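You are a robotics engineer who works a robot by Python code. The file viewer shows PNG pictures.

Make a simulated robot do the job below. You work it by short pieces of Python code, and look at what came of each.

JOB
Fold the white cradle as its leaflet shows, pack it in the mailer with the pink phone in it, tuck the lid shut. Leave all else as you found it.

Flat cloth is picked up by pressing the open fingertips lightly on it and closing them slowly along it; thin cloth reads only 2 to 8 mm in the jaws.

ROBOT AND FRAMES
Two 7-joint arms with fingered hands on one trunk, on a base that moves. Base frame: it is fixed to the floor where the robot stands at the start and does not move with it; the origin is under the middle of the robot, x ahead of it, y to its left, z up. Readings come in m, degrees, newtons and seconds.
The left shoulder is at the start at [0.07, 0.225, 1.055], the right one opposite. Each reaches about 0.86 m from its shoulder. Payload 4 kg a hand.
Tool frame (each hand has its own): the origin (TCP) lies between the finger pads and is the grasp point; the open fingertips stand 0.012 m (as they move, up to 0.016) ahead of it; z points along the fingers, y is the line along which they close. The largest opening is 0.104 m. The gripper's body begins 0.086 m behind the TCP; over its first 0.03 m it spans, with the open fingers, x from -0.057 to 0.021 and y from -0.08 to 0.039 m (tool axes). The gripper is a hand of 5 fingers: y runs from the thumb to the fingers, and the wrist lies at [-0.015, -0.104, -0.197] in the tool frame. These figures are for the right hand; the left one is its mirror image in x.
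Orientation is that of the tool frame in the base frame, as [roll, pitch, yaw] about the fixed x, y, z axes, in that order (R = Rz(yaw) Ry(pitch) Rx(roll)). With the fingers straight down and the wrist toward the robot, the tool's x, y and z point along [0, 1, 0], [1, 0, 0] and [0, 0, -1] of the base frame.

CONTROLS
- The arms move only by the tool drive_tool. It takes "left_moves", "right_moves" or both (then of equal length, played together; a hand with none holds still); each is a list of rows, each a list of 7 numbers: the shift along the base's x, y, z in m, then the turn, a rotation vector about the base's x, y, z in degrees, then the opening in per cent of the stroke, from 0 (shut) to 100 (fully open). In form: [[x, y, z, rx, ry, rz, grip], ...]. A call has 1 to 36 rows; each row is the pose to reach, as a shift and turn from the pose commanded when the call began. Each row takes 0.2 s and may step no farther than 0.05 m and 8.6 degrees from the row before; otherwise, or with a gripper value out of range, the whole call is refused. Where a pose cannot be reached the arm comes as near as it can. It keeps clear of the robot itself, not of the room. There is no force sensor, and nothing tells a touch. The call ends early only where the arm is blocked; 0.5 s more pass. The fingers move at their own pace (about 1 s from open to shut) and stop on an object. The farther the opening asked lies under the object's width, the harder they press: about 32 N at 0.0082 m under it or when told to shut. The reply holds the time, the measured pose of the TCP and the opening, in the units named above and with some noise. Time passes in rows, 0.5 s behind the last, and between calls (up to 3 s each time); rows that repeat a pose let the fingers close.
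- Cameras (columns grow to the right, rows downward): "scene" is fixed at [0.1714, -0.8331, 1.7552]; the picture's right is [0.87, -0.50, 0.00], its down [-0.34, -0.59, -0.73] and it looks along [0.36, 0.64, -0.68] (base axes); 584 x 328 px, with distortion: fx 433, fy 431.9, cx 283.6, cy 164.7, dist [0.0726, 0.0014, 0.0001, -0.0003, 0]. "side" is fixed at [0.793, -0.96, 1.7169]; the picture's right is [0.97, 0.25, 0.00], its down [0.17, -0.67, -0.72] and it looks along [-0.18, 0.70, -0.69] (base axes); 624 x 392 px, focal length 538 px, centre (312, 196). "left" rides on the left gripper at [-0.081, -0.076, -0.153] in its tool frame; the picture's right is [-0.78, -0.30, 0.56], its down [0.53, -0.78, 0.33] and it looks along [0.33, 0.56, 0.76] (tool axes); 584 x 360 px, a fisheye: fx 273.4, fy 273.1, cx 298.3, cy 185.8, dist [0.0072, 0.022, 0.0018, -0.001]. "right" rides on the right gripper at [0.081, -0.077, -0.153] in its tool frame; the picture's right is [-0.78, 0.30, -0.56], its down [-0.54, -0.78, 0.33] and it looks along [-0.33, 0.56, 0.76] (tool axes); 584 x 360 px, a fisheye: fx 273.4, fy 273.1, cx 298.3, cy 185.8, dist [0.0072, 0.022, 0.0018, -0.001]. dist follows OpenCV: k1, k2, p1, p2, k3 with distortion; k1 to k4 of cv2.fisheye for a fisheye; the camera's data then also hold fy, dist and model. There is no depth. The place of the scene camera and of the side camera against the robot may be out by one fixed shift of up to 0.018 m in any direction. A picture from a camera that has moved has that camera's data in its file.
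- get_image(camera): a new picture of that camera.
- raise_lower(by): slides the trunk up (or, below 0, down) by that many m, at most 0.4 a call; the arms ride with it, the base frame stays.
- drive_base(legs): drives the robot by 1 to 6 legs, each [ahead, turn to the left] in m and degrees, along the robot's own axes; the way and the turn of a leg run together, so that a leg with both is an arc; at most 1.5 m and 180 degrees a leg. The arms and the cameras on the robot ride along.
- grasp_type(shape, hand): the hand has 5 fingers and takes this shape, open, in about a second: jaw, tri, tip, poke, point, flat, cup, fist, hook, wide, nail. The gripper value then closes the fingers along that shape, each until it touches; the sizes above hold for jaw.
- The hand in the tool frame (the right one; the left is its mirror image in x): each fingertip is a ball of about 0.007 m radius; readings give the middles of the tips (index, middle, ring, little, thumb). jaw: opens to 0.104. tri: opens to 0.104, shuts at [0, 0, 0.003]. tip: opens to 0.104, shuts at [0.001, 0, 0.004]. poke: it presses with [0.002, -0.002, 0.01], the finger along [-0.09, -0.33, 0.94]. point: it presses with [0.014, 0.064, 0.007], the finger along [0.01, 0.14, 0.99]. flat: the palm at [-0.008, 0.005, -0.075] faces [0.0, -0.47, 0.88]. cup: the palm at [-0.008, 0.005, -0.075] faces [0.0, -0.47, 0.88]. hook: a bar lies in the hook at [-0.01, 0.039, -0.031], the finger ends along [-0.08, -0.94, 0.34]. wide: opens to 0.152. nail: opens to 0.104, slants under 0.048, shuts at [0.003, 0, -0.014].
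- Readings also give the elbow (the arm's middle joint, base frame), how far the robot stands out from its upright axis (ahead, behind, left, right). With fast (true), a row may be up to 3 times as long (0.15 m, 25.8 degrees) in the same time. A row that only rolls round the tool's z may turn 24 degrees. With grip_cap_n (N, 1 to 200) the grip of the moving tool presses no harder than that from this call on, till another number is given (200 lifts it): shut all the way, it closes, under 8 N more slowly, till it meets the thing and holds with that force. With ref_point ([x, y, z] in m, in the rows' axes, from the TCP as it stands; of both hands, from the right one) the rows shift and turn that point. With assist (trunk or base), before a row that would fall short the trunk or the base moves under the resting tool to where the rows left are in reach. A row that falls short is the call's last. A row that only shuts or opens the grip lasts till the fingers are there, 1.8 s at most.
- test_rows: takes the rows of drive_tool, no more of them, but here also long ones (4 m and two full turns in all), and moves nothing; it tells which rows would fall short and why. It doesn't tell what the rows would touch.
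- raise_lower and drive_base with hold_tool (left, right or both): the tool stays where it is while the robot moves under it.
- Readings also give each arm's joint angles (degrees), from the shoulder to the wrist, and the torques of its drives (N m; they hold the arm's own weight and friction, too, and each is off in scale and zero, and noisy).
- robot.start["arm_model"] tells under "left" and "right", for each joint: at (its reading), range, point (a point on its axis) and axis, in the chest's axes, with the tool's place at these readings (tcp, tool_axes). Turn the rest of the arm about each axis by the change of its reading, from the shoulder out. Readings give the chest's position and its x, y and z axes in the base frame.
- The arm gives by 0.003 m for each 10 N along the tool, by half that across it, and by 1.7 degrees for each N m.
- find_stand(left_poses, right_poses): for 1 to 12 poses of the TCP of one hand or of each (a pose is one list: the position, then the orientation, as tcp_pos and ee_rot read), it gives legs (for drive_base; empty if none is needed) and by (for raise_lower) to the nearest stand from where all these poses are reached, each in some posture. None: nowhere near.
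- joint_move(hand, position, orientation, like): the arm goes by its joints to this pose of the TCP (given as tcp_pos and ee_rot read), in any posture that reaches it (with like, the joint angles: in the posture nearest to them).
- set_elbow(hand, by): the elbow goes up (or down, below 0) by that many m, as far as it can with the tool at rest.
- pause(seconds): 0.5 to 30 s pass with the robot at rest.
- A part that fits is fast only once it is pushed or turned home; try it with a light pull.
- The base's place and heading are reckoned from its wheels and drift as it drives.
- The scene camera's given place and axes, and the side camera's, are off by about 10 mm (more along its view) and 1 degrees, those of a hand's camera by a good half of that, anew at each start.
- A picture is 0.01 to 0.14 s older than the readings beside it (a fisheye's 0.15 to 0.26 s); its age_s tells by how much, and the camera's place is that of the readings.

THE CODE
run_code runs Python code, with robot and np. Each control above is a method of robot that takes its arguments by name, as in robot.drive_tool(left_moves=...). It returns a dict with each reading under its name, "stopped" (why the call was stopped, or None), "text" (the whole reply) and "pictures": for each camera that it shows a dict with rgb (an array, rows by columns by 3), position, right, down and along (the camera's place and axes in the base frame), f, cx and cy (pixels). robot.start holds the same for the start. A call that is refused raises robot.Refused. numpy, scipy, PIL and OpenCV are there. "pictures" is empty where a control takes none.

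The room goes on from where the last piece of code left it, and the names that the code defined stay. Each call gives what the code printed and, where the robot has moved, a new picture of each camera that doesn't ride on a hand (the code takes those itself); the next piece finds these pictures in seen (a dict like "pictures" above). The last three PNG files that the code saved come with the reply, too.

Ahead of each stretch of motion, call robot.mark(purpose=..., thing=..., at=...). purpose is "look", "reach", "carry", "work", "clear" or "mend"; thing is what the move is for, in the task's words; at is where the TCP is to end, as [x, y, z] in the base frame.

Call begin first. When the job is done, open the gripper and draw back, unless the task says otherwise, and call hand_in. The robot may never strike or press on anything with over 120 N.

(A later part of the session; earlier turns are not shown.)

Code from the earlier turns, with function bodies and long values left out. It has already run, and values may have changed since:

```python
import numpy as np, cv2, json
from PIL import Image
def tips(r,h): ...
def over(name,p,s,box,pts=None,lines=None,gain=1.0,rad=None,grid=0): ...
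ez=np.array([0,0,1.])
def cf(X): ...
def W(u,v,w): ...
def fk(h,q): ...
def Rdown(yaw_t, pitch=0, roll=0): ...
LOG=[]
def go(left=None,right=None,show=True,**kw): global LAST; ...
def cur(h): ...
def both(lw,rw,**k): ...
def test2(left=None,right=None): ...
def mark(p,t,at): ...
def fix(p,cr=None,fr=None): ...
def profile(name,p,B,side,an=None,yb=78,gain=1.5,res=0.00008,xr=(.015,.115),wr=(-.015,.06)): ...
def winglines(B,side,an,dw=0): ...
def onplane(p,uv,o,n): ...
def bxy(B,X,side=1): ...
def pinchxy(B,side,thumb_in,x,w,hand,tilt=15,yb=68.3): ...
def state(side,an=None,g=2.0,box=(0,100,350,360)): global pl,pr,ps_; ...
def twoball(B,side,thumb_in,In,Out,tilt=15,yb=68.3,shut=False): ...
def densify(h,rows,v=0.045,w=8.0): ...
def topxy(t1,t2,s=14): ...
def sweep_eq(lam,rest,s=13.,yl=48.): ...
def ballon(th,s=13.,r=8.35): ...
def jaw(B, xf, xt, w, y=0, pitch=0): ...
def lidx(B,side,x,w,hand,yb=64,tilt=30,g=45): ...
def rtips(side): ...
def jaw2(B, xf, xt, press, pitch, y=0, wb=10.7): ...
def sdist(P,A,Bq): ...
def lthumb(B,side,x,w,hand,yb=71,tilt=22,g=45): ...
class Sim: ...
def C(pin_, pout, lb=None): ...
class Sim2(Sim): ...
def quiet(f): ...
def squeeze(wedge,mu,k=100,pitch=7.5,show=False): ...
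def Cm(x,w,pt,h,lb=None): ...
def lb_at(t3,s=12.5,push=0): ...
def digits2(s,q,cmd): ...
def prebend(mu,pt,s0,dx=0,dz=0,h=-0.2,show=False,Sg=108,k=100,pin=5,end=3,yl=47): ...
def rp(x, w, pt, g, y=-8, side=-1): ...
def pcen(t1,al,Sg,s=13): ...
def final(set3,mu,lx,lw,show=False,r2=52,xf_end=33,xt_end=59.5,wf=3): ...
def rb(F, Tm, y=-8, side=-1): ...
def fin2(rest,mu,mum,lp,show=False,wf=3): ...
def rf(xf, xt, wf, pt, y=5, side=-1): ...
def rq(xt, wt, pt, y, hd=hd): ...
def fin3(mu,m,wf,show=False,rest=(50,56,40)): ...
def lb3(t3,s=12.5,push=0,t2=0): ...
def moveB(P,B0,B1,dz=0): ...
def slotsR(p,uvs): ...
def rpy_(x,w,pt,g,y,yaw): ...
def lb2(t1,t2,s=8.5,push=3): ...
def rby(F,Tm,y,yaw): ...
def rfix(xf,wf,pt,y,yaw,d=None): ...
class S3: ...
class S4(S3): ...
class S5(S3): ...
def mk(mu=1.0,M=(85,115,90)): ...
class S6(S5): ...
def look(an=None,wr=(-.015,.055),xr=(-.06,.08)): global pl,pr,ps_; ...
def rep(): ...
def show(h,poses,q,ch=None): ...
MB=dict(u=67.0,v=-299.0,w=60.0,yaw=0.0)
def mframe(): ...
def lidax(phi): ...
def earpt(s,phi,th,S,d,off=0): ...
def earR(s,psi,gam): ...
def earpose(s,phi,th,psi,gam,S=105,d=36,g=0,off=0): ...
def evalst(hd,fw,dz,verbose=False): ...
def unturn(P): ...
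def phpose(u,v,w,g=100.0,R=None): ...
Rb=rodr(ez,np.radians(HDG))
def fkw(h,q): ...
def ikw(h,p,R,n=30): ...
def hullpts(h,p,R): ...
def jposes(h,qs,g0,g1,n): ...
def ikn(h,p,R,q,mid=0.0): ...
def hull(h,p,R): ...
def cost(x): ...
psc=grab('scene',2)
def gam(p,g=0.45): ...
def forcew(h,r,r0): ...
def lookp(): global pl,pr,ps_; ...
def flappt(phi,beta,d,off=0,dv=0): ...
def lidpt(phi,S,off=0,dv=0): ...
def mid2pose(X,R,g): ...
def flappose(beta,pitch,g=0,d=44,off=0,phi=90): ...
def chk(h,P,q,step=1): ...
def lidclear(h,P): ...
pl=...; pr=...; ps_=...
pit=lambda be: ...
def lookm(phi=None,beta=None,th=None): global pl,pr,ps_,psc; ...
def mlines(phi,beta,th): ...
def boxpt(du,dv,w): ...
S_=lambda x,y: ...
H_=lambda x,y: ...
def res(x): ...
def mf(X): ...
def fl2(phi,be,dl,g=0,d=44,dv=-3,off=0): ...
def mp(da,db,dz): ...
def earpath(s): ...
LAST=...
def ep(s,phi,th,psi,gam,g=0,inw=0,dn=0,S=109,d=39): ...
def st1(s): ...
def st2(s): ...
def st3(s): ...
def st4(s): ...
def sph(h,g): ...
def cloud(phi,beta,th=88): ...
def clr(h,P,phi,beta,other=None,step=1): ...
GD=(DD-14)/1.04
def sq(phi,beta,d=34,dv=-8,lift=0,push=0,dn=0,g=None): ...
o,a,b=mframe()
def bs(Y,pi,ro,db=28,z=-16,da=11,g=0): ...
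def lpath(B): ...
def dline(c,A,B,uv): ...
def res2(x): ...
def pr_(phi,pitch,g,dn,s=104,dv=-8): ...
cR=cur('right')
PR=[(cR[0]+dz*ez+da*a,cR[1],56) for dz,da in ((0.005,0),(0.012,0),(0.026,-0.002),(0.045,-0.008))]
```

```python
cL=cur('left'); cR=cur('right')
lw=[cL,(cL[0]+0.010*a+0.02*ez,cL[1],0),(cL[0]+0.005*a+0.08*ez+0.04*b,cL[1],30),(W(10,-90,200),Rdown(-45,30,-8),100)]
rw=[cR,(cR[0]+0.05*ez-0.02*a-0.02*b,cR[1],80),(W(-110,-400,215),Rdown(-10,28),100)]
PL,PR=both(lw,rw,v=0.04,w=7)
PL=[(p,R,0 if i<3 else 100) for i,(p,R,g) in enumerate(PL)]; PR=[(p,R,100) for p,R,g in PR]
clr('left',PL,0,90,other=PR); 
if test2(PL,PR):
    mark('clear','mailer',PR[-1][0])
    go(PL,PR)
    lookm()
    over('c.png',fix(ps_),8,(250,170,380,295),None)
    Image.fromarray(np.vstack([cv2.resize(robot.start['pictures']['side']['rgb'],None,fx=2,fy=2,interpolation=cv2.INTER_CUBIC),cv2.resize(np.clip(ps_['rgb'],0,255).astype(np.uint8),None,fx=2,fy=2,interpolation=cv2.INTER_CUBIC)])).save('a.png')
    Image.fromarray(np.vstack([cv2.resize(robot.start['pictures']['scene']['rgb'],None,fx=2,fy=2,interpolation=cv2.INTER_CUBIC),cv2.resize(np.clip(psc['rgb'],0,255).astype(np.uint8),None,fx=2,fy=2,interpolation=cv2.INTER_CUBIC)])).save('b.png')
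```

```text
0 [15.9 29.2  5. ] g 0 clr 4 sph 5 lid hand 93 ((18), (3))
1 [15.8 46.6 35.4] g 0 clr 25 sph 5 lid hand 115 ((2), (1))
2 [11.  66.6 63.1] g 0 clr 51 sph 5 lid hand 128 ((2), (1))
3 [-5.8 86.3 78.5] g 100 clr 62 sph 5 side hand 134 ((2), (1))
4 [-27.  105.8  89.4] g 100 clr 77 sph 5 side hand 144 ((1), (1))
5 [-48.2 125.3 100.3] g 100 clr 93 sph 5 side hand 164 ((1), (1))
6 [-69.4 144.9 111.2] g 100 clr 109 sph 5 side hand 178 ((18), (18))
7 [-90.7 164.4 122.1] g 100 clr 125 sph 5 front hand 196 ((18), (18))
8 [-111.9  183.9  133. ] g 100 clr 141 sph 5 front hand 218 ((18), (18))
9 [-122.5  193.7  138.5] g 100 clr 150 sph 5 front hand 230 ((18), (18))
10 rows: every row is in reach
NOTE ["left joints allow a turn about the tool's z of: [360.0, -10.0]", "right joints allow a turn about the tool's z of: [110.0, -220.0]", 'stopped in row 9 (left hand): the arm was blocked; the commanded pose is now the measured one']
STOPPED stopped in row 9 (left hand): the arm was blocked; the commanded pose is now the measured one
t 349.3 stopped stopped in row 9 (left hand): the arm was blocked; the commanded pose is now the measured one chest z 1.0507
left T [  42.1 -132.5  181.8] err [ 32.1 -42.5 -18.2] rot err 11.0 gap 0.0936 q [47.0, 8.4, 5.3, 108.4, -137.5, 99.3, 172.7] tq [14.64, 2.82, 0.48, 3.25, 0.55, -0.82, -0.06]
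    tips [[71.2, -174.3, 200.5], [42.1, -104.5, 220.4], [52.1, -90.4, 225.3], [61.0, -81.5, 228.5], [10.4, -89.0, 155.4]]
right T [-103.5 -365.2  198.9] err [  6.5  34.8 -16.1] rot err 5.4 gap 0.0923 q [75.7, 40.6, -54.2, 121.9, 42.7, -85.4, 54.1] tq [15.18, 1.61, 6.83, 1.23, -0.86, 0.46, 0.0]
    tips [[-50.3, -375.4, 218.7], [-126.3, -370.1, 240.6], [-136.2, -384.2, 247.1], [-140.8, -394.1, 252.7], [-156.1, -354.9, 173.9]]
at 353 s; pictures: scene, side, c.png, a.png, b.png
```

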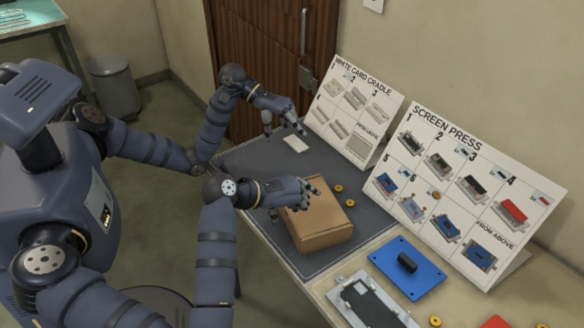

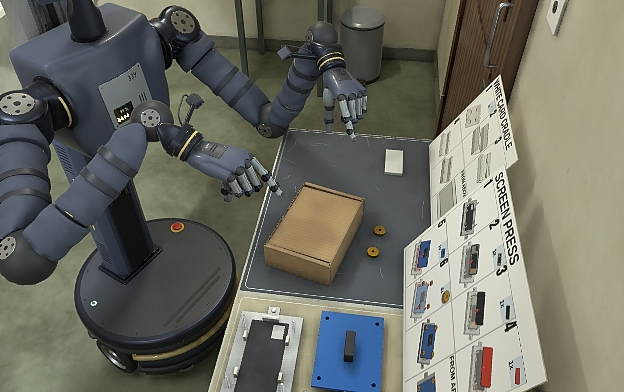

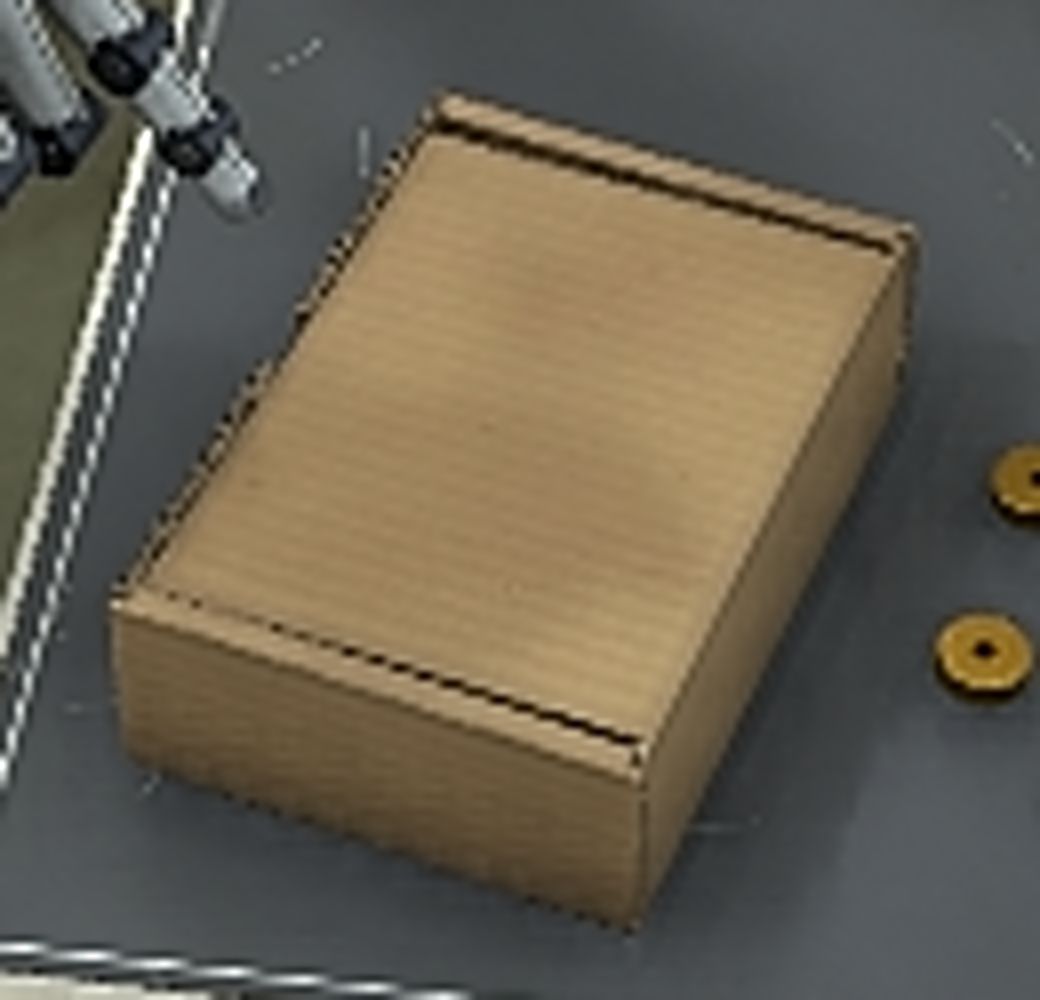

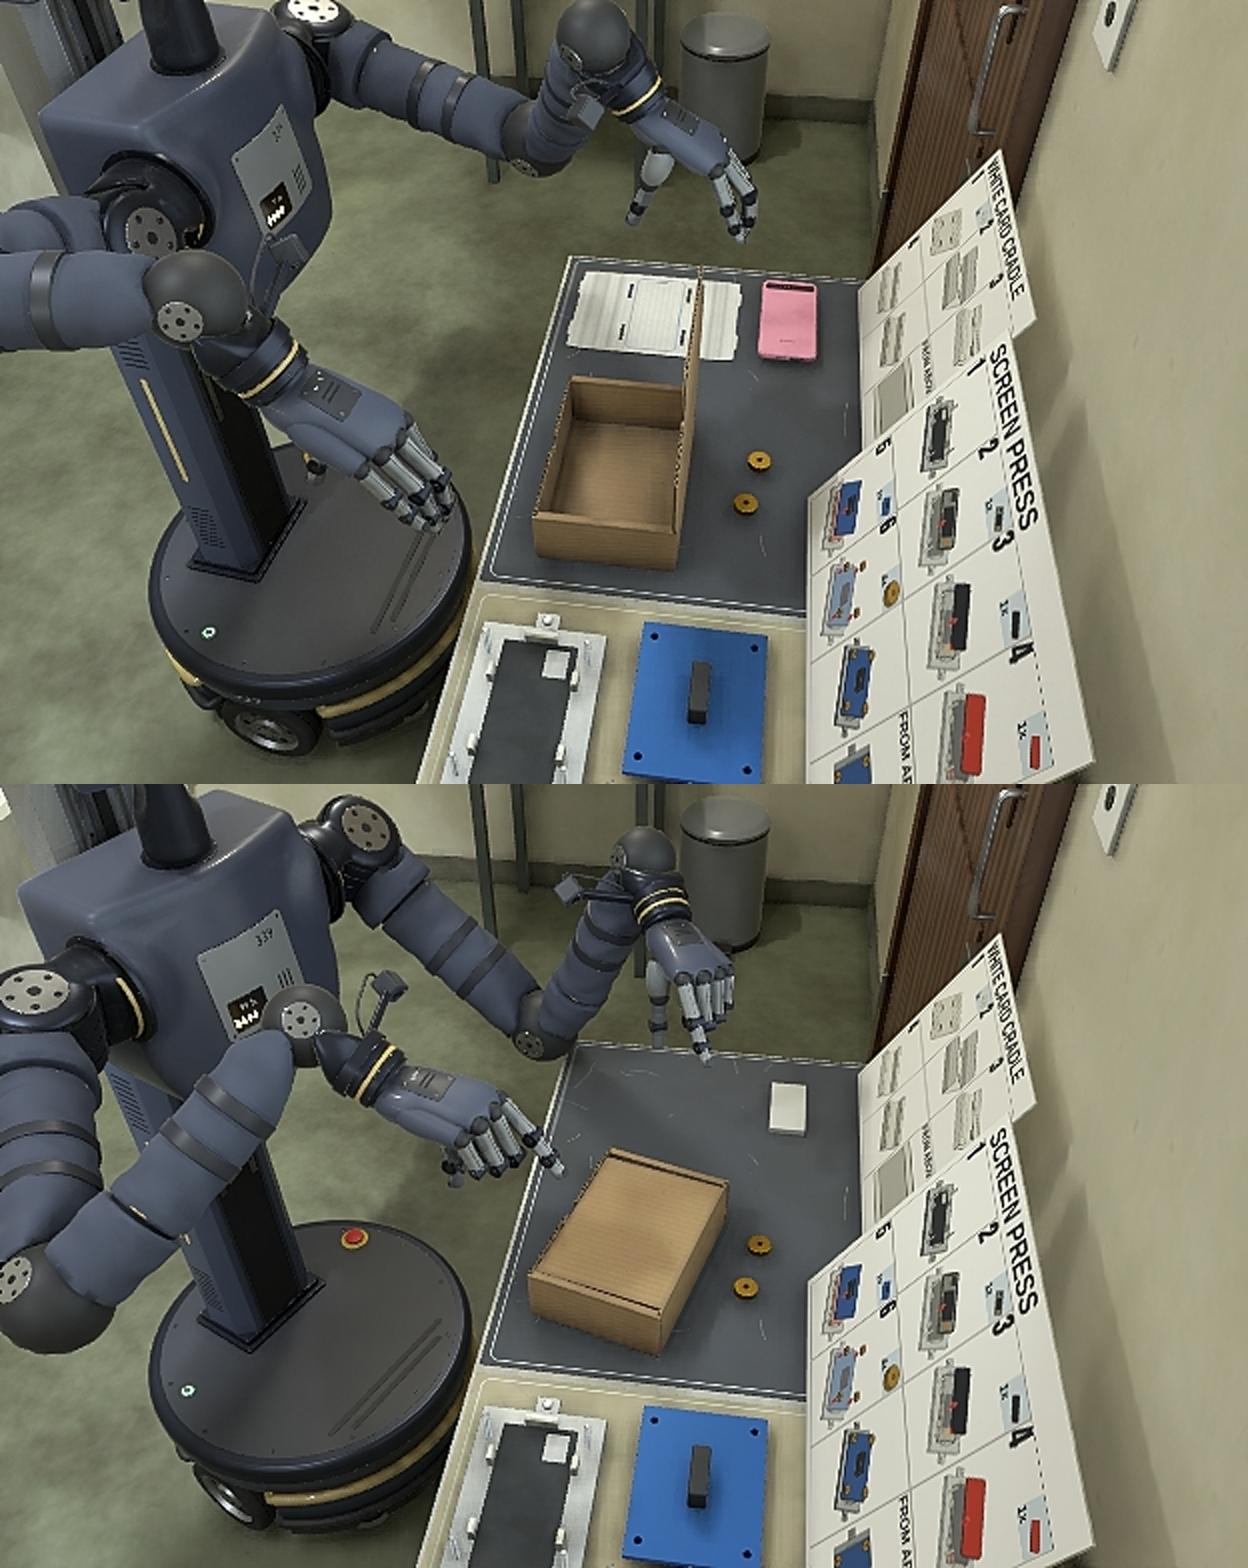

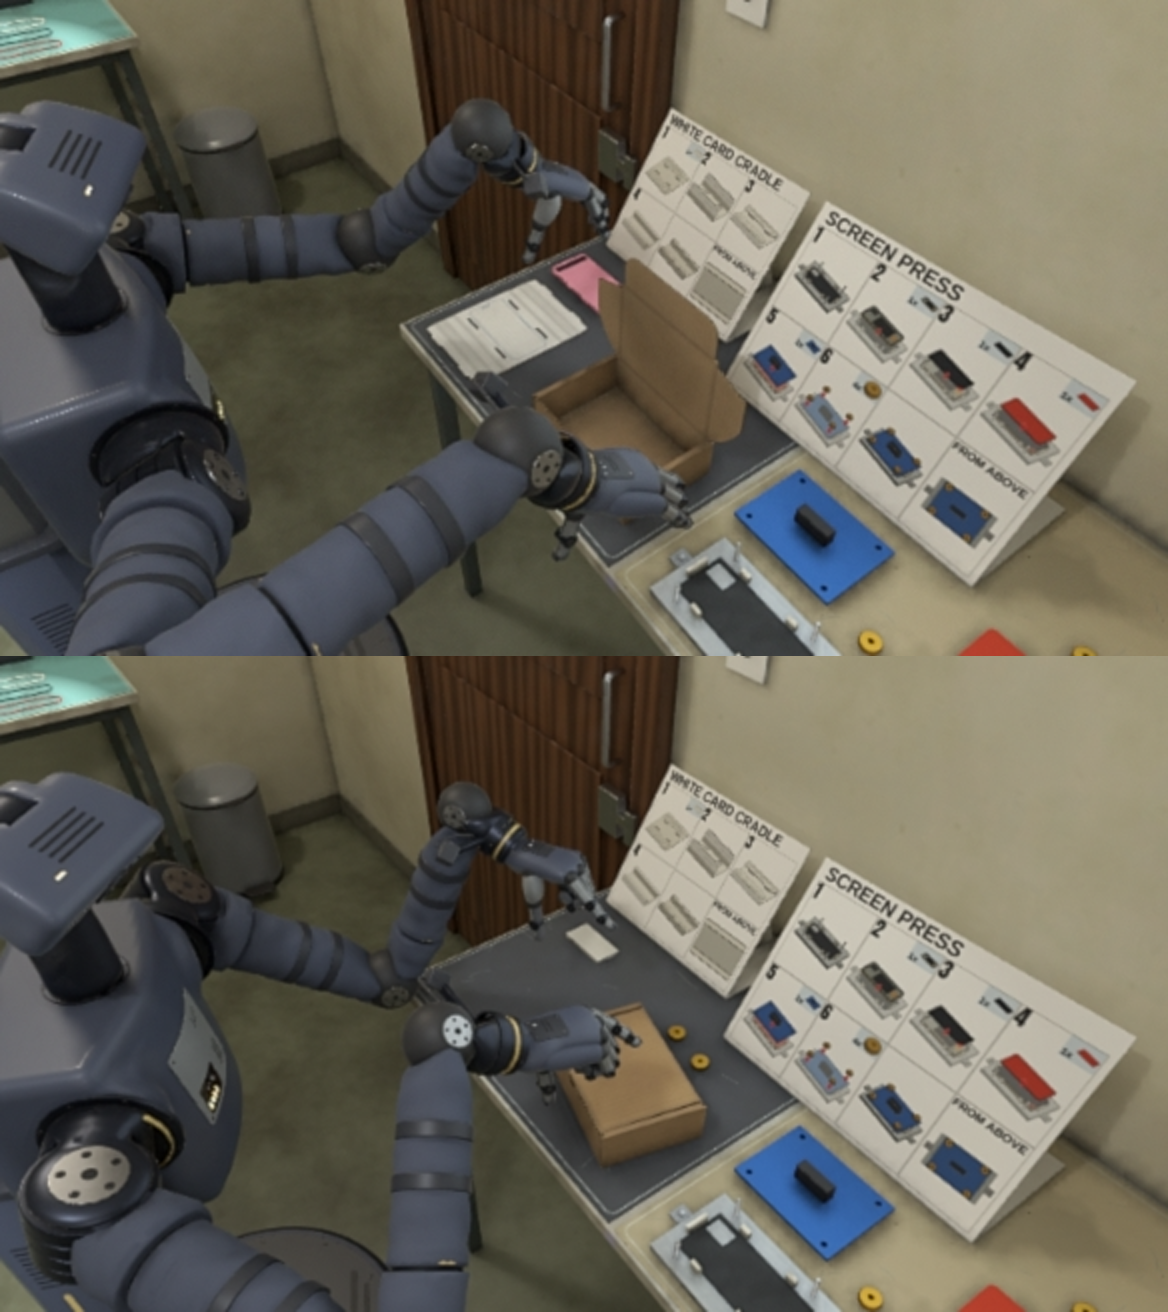

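```python
print(LAST['text'])
print('elbow T',cf(np.array(LAST['left_elbow'])))
qL=np.array(LAST['left_joint angles']); chn=np.array(LAST['chest position'])
pp,RR,Ps,As=fk('left',qL)
print([np.round(cf(chn+Rb@P)).tolist() for P in Ps])
over('a.png',fix(ps_),8,(220,70,340,170),[np.array(LAST['left_elbow']),W(-135,115,0)],gain=1.3)
over('b.png',fix(psc),8,(160,110,270,200),[np.array(LAST['left_elbow']),W(-135,115,0)],gain=1.5)
over('c.png',fix(pl),2.2,None,None,gain=1.3)
```

```text
clock: 349.3
left_tcp_pos: [0.6178, -0.0317, 0.9862]
left_ee_rot: [154.9, 8.1, 38.2]
left_finger_gap: 0.0936
left_shape: tip
left_fingertips: [[0.0, 0.0541, 0.0045], [0.0092, -0.0044, -0.0465], [0.0243, -0.0074, -0.0558], [0.036, -0.0079, -0.0614], [-0.0001, -0.0599, 0.0014]]
left_joint angles: [47.0, 8.4, 5.3, 108.4, -137.5, 99.3, 172.7]
left_joint torques: [14.64, 2.82, 0.48, 3.25, 0.55, -0.82, -0.06]
left_elbow: [0.3927, 0.1611, 0.8414]
right_tcp_pos: [0.4986, -0.2789, 1.0033]
right_ee_rot: [157.3, -0.4, 85.3]
right_finger_gap: 0.0923
right_shape: tip
right_fingertips: [[0.0002, 0.0576, 0.0026], [-0.0089, -0.0037, -0.0468], [-0.0246, -0.0076, -0.0556], [-0.0352, -0.0079, -0.0619], [-0.0001, -0.0591, 0.0024]]
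right_joint angles: [75.7, 40.6, -54.2, 121.9, 42.7, -85.4, 54.1]
right_joint torques: [15.18, 1.61, 6.83, 1.23, -0.86, 0.46, 0.0]
right_elbow: [0.1755, -0.5076, 1.0004]
left joints allow a turn about the tool's z of: [360.0, -10.0]
right joints allow a turn about the tool's z of: [110.0, -220.0]
trunk travel left (down, up): [-0.547, 0.393]
robot x, y, heading: [-0.0009, -0.0006, -18.5]
stands out: [0.651, 0.27, 0.344, 0.503]
chest position: [0.0004, 0.0003, 1.0507]
chest axes: [[0.9485, -0.3168, 0.0006], [0.3168, 0.9485, -0.0008], [-0.0003, 0.001, 1.0]]
stopped in row 9 (left hand): the arm was blocked; the commanded pose is now the measured one
elbow T [-160.6   83.8   37. ]
[[-440.0, 78.0, 246.0], [-410.0, 142.0, 246.0], [-339.0, 125.0, 180.0], [-160.0, 82.0, 38.0], [-104.0, 64.0, 121.0], [-23.0, 36.0, 313.0], [-0.0, -7.0, 288.0]]
at 353 s; pictures: a.png, b.png, c.png
```

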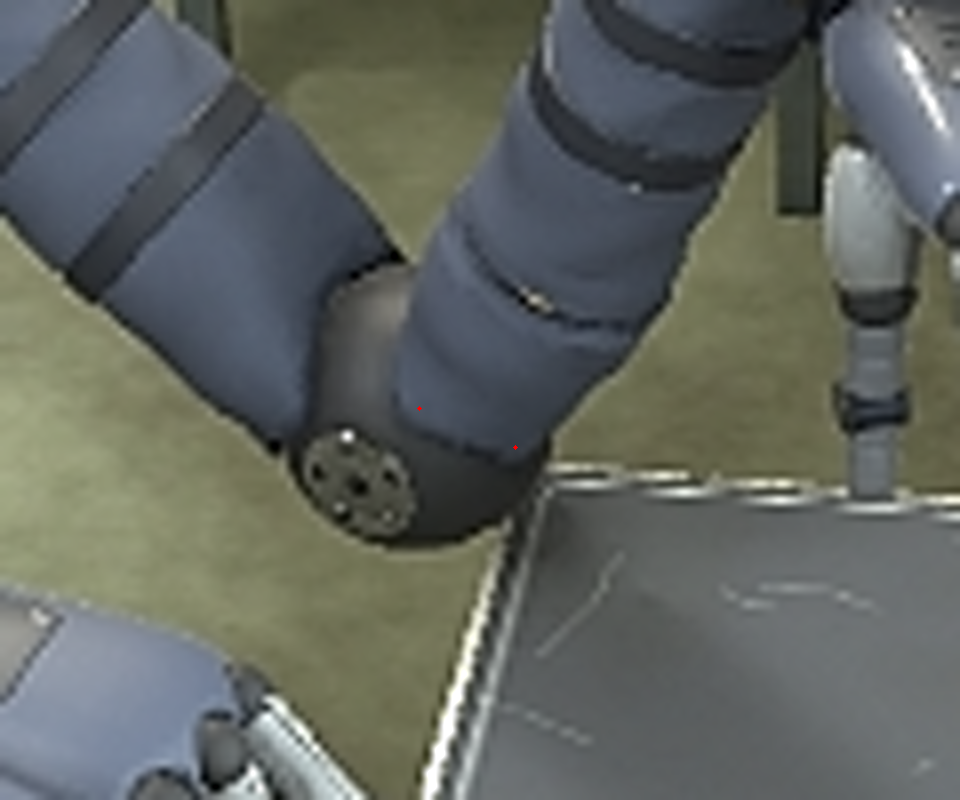

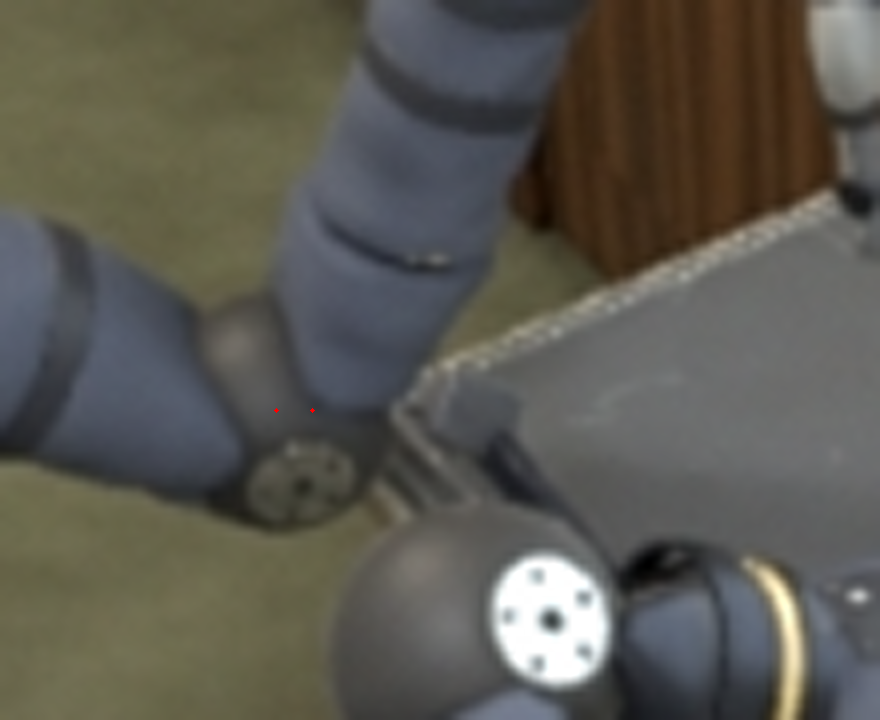

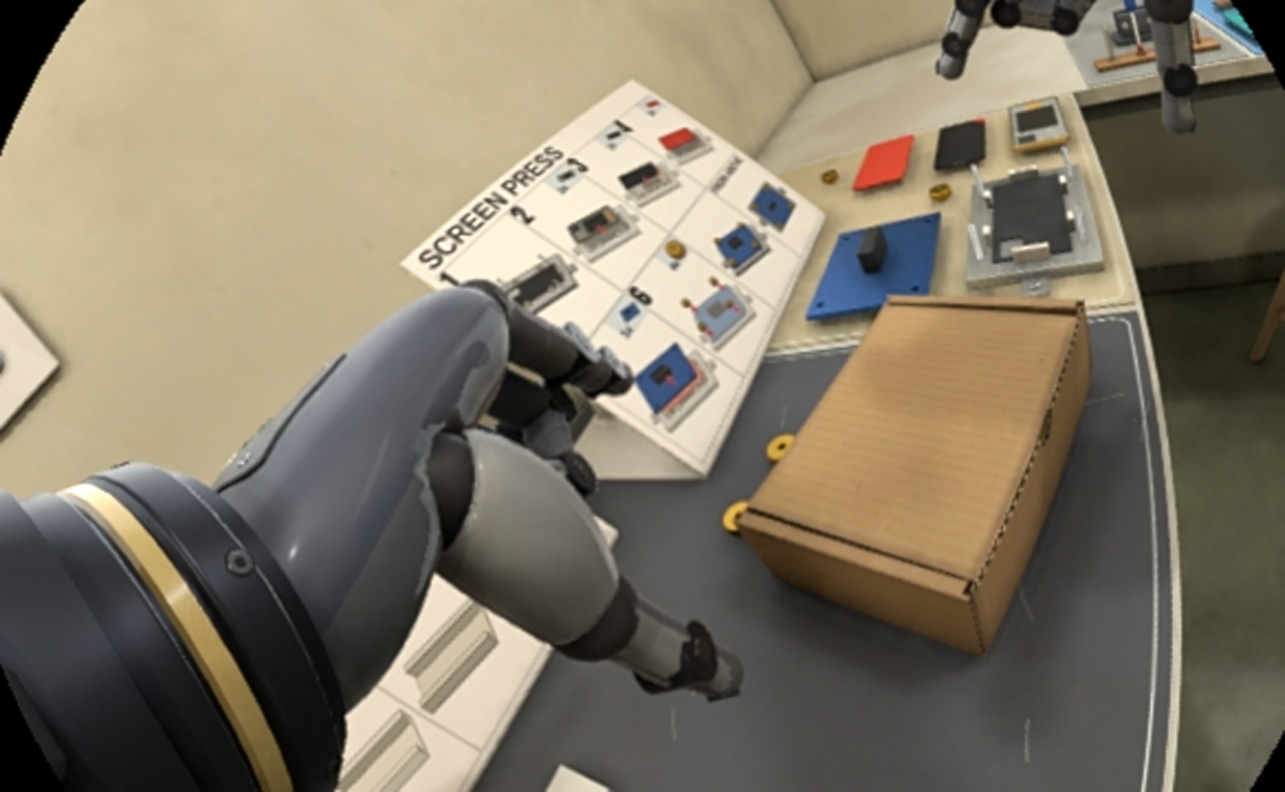

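```python
mark('mend','left elbow off the table edge',np.array(LAST['left_tcp_pos'])+0.09*ez)
LAST=robot.raise_lower(by=0.09); LOG.append(LAST)
print(LAST['stopped'],'elbow T',cf(np.array(LAST['left_elbow'])),LAST['left_joint torques'],LAST['left_finger_gap'],LAST['right_finger_gap'],cf(np.array(LAST['left_tcp_pos'])),cf(np.array(LAST['right_tcp_pos'])))
lookm()
over('a.png',fix(pr),2.2,None,None,gain=1.2); over('b.png',fix(pl),2.2,None,None,gain=1.2); over('c.png',fix(ps_),8,(250,170,380,295),None)
```

```text
None elbow T [-162.5   78.   130.4] [14.53, 3.1, 1.17, 3.26, 0.52, -0.76, 0.06] 0.0936 0.0923 [  42.  -135.4  271.9] [-103.2 -365.3  287.5]
at 359 s; pictures: scene, side, a.png, b.png, c.png
```

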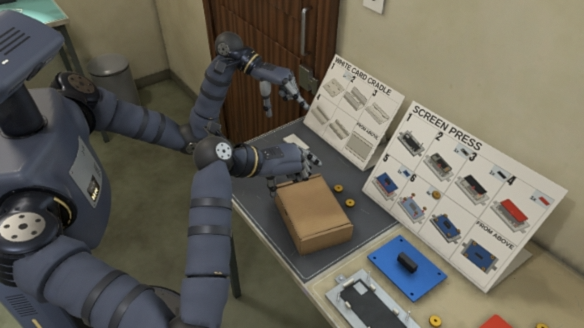

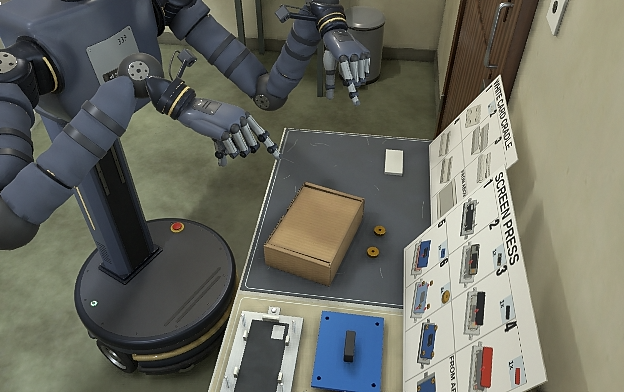

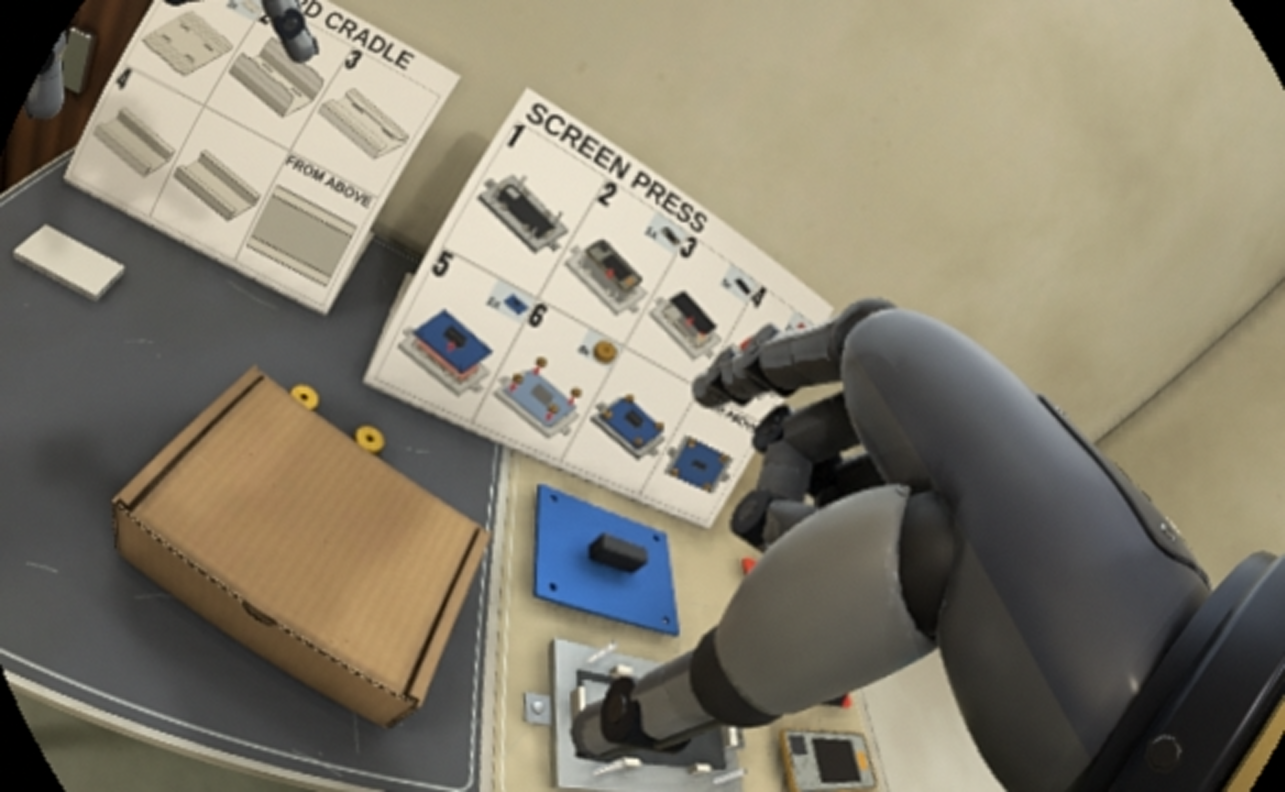

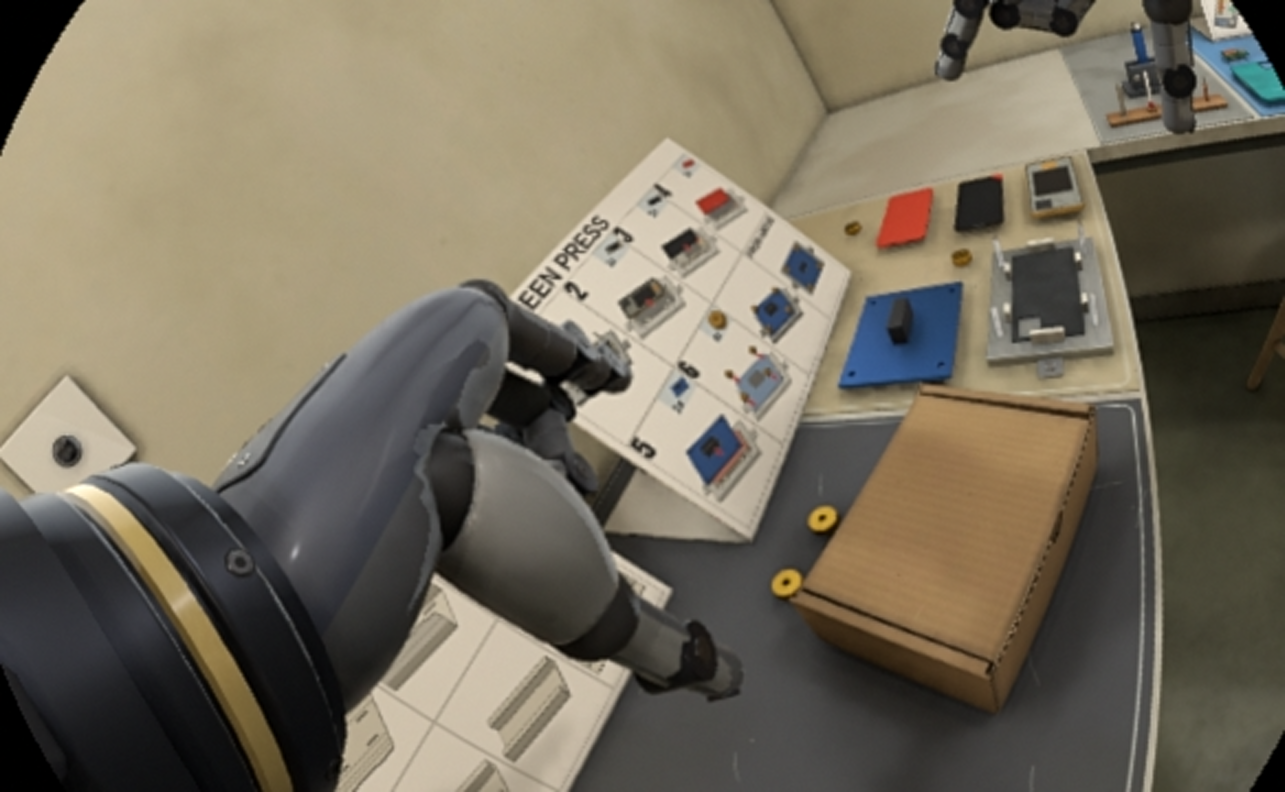

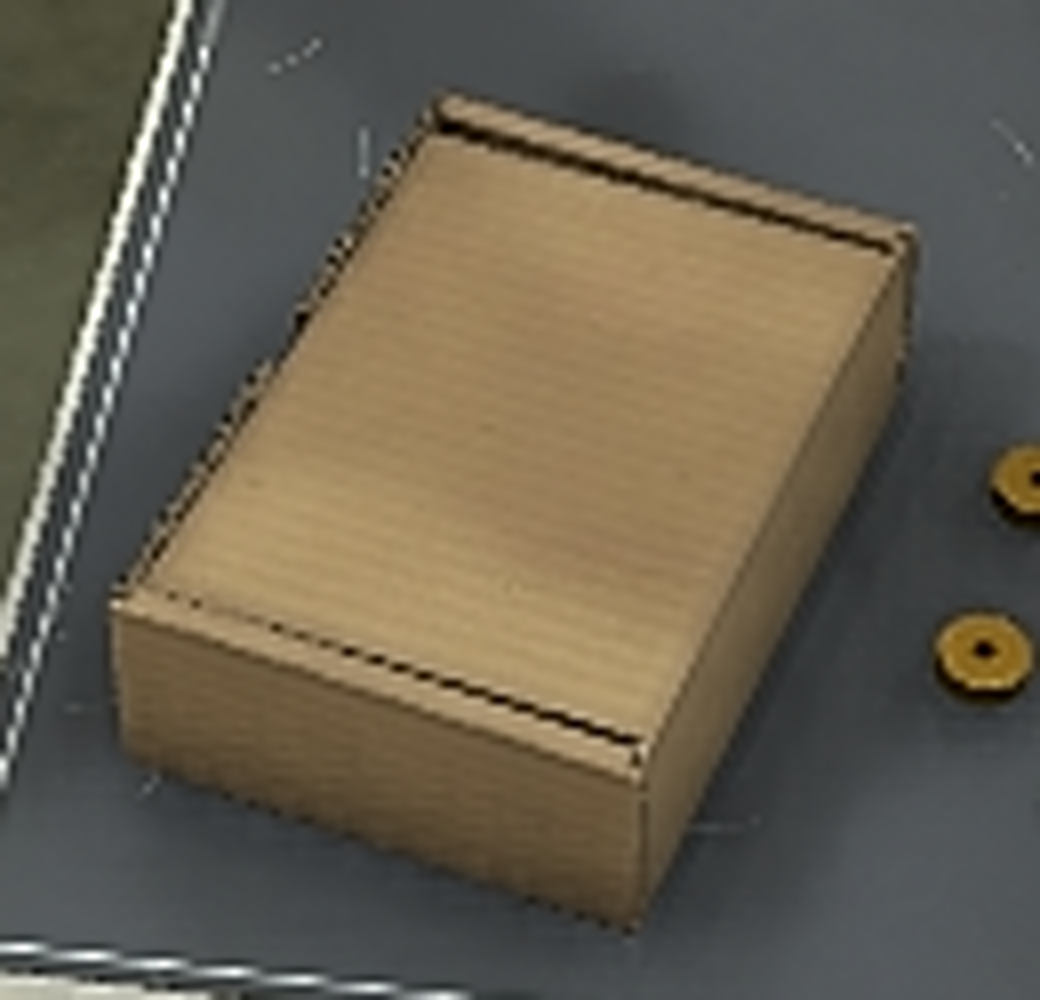

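Request:
hand_in()

```text
Handed in.
```

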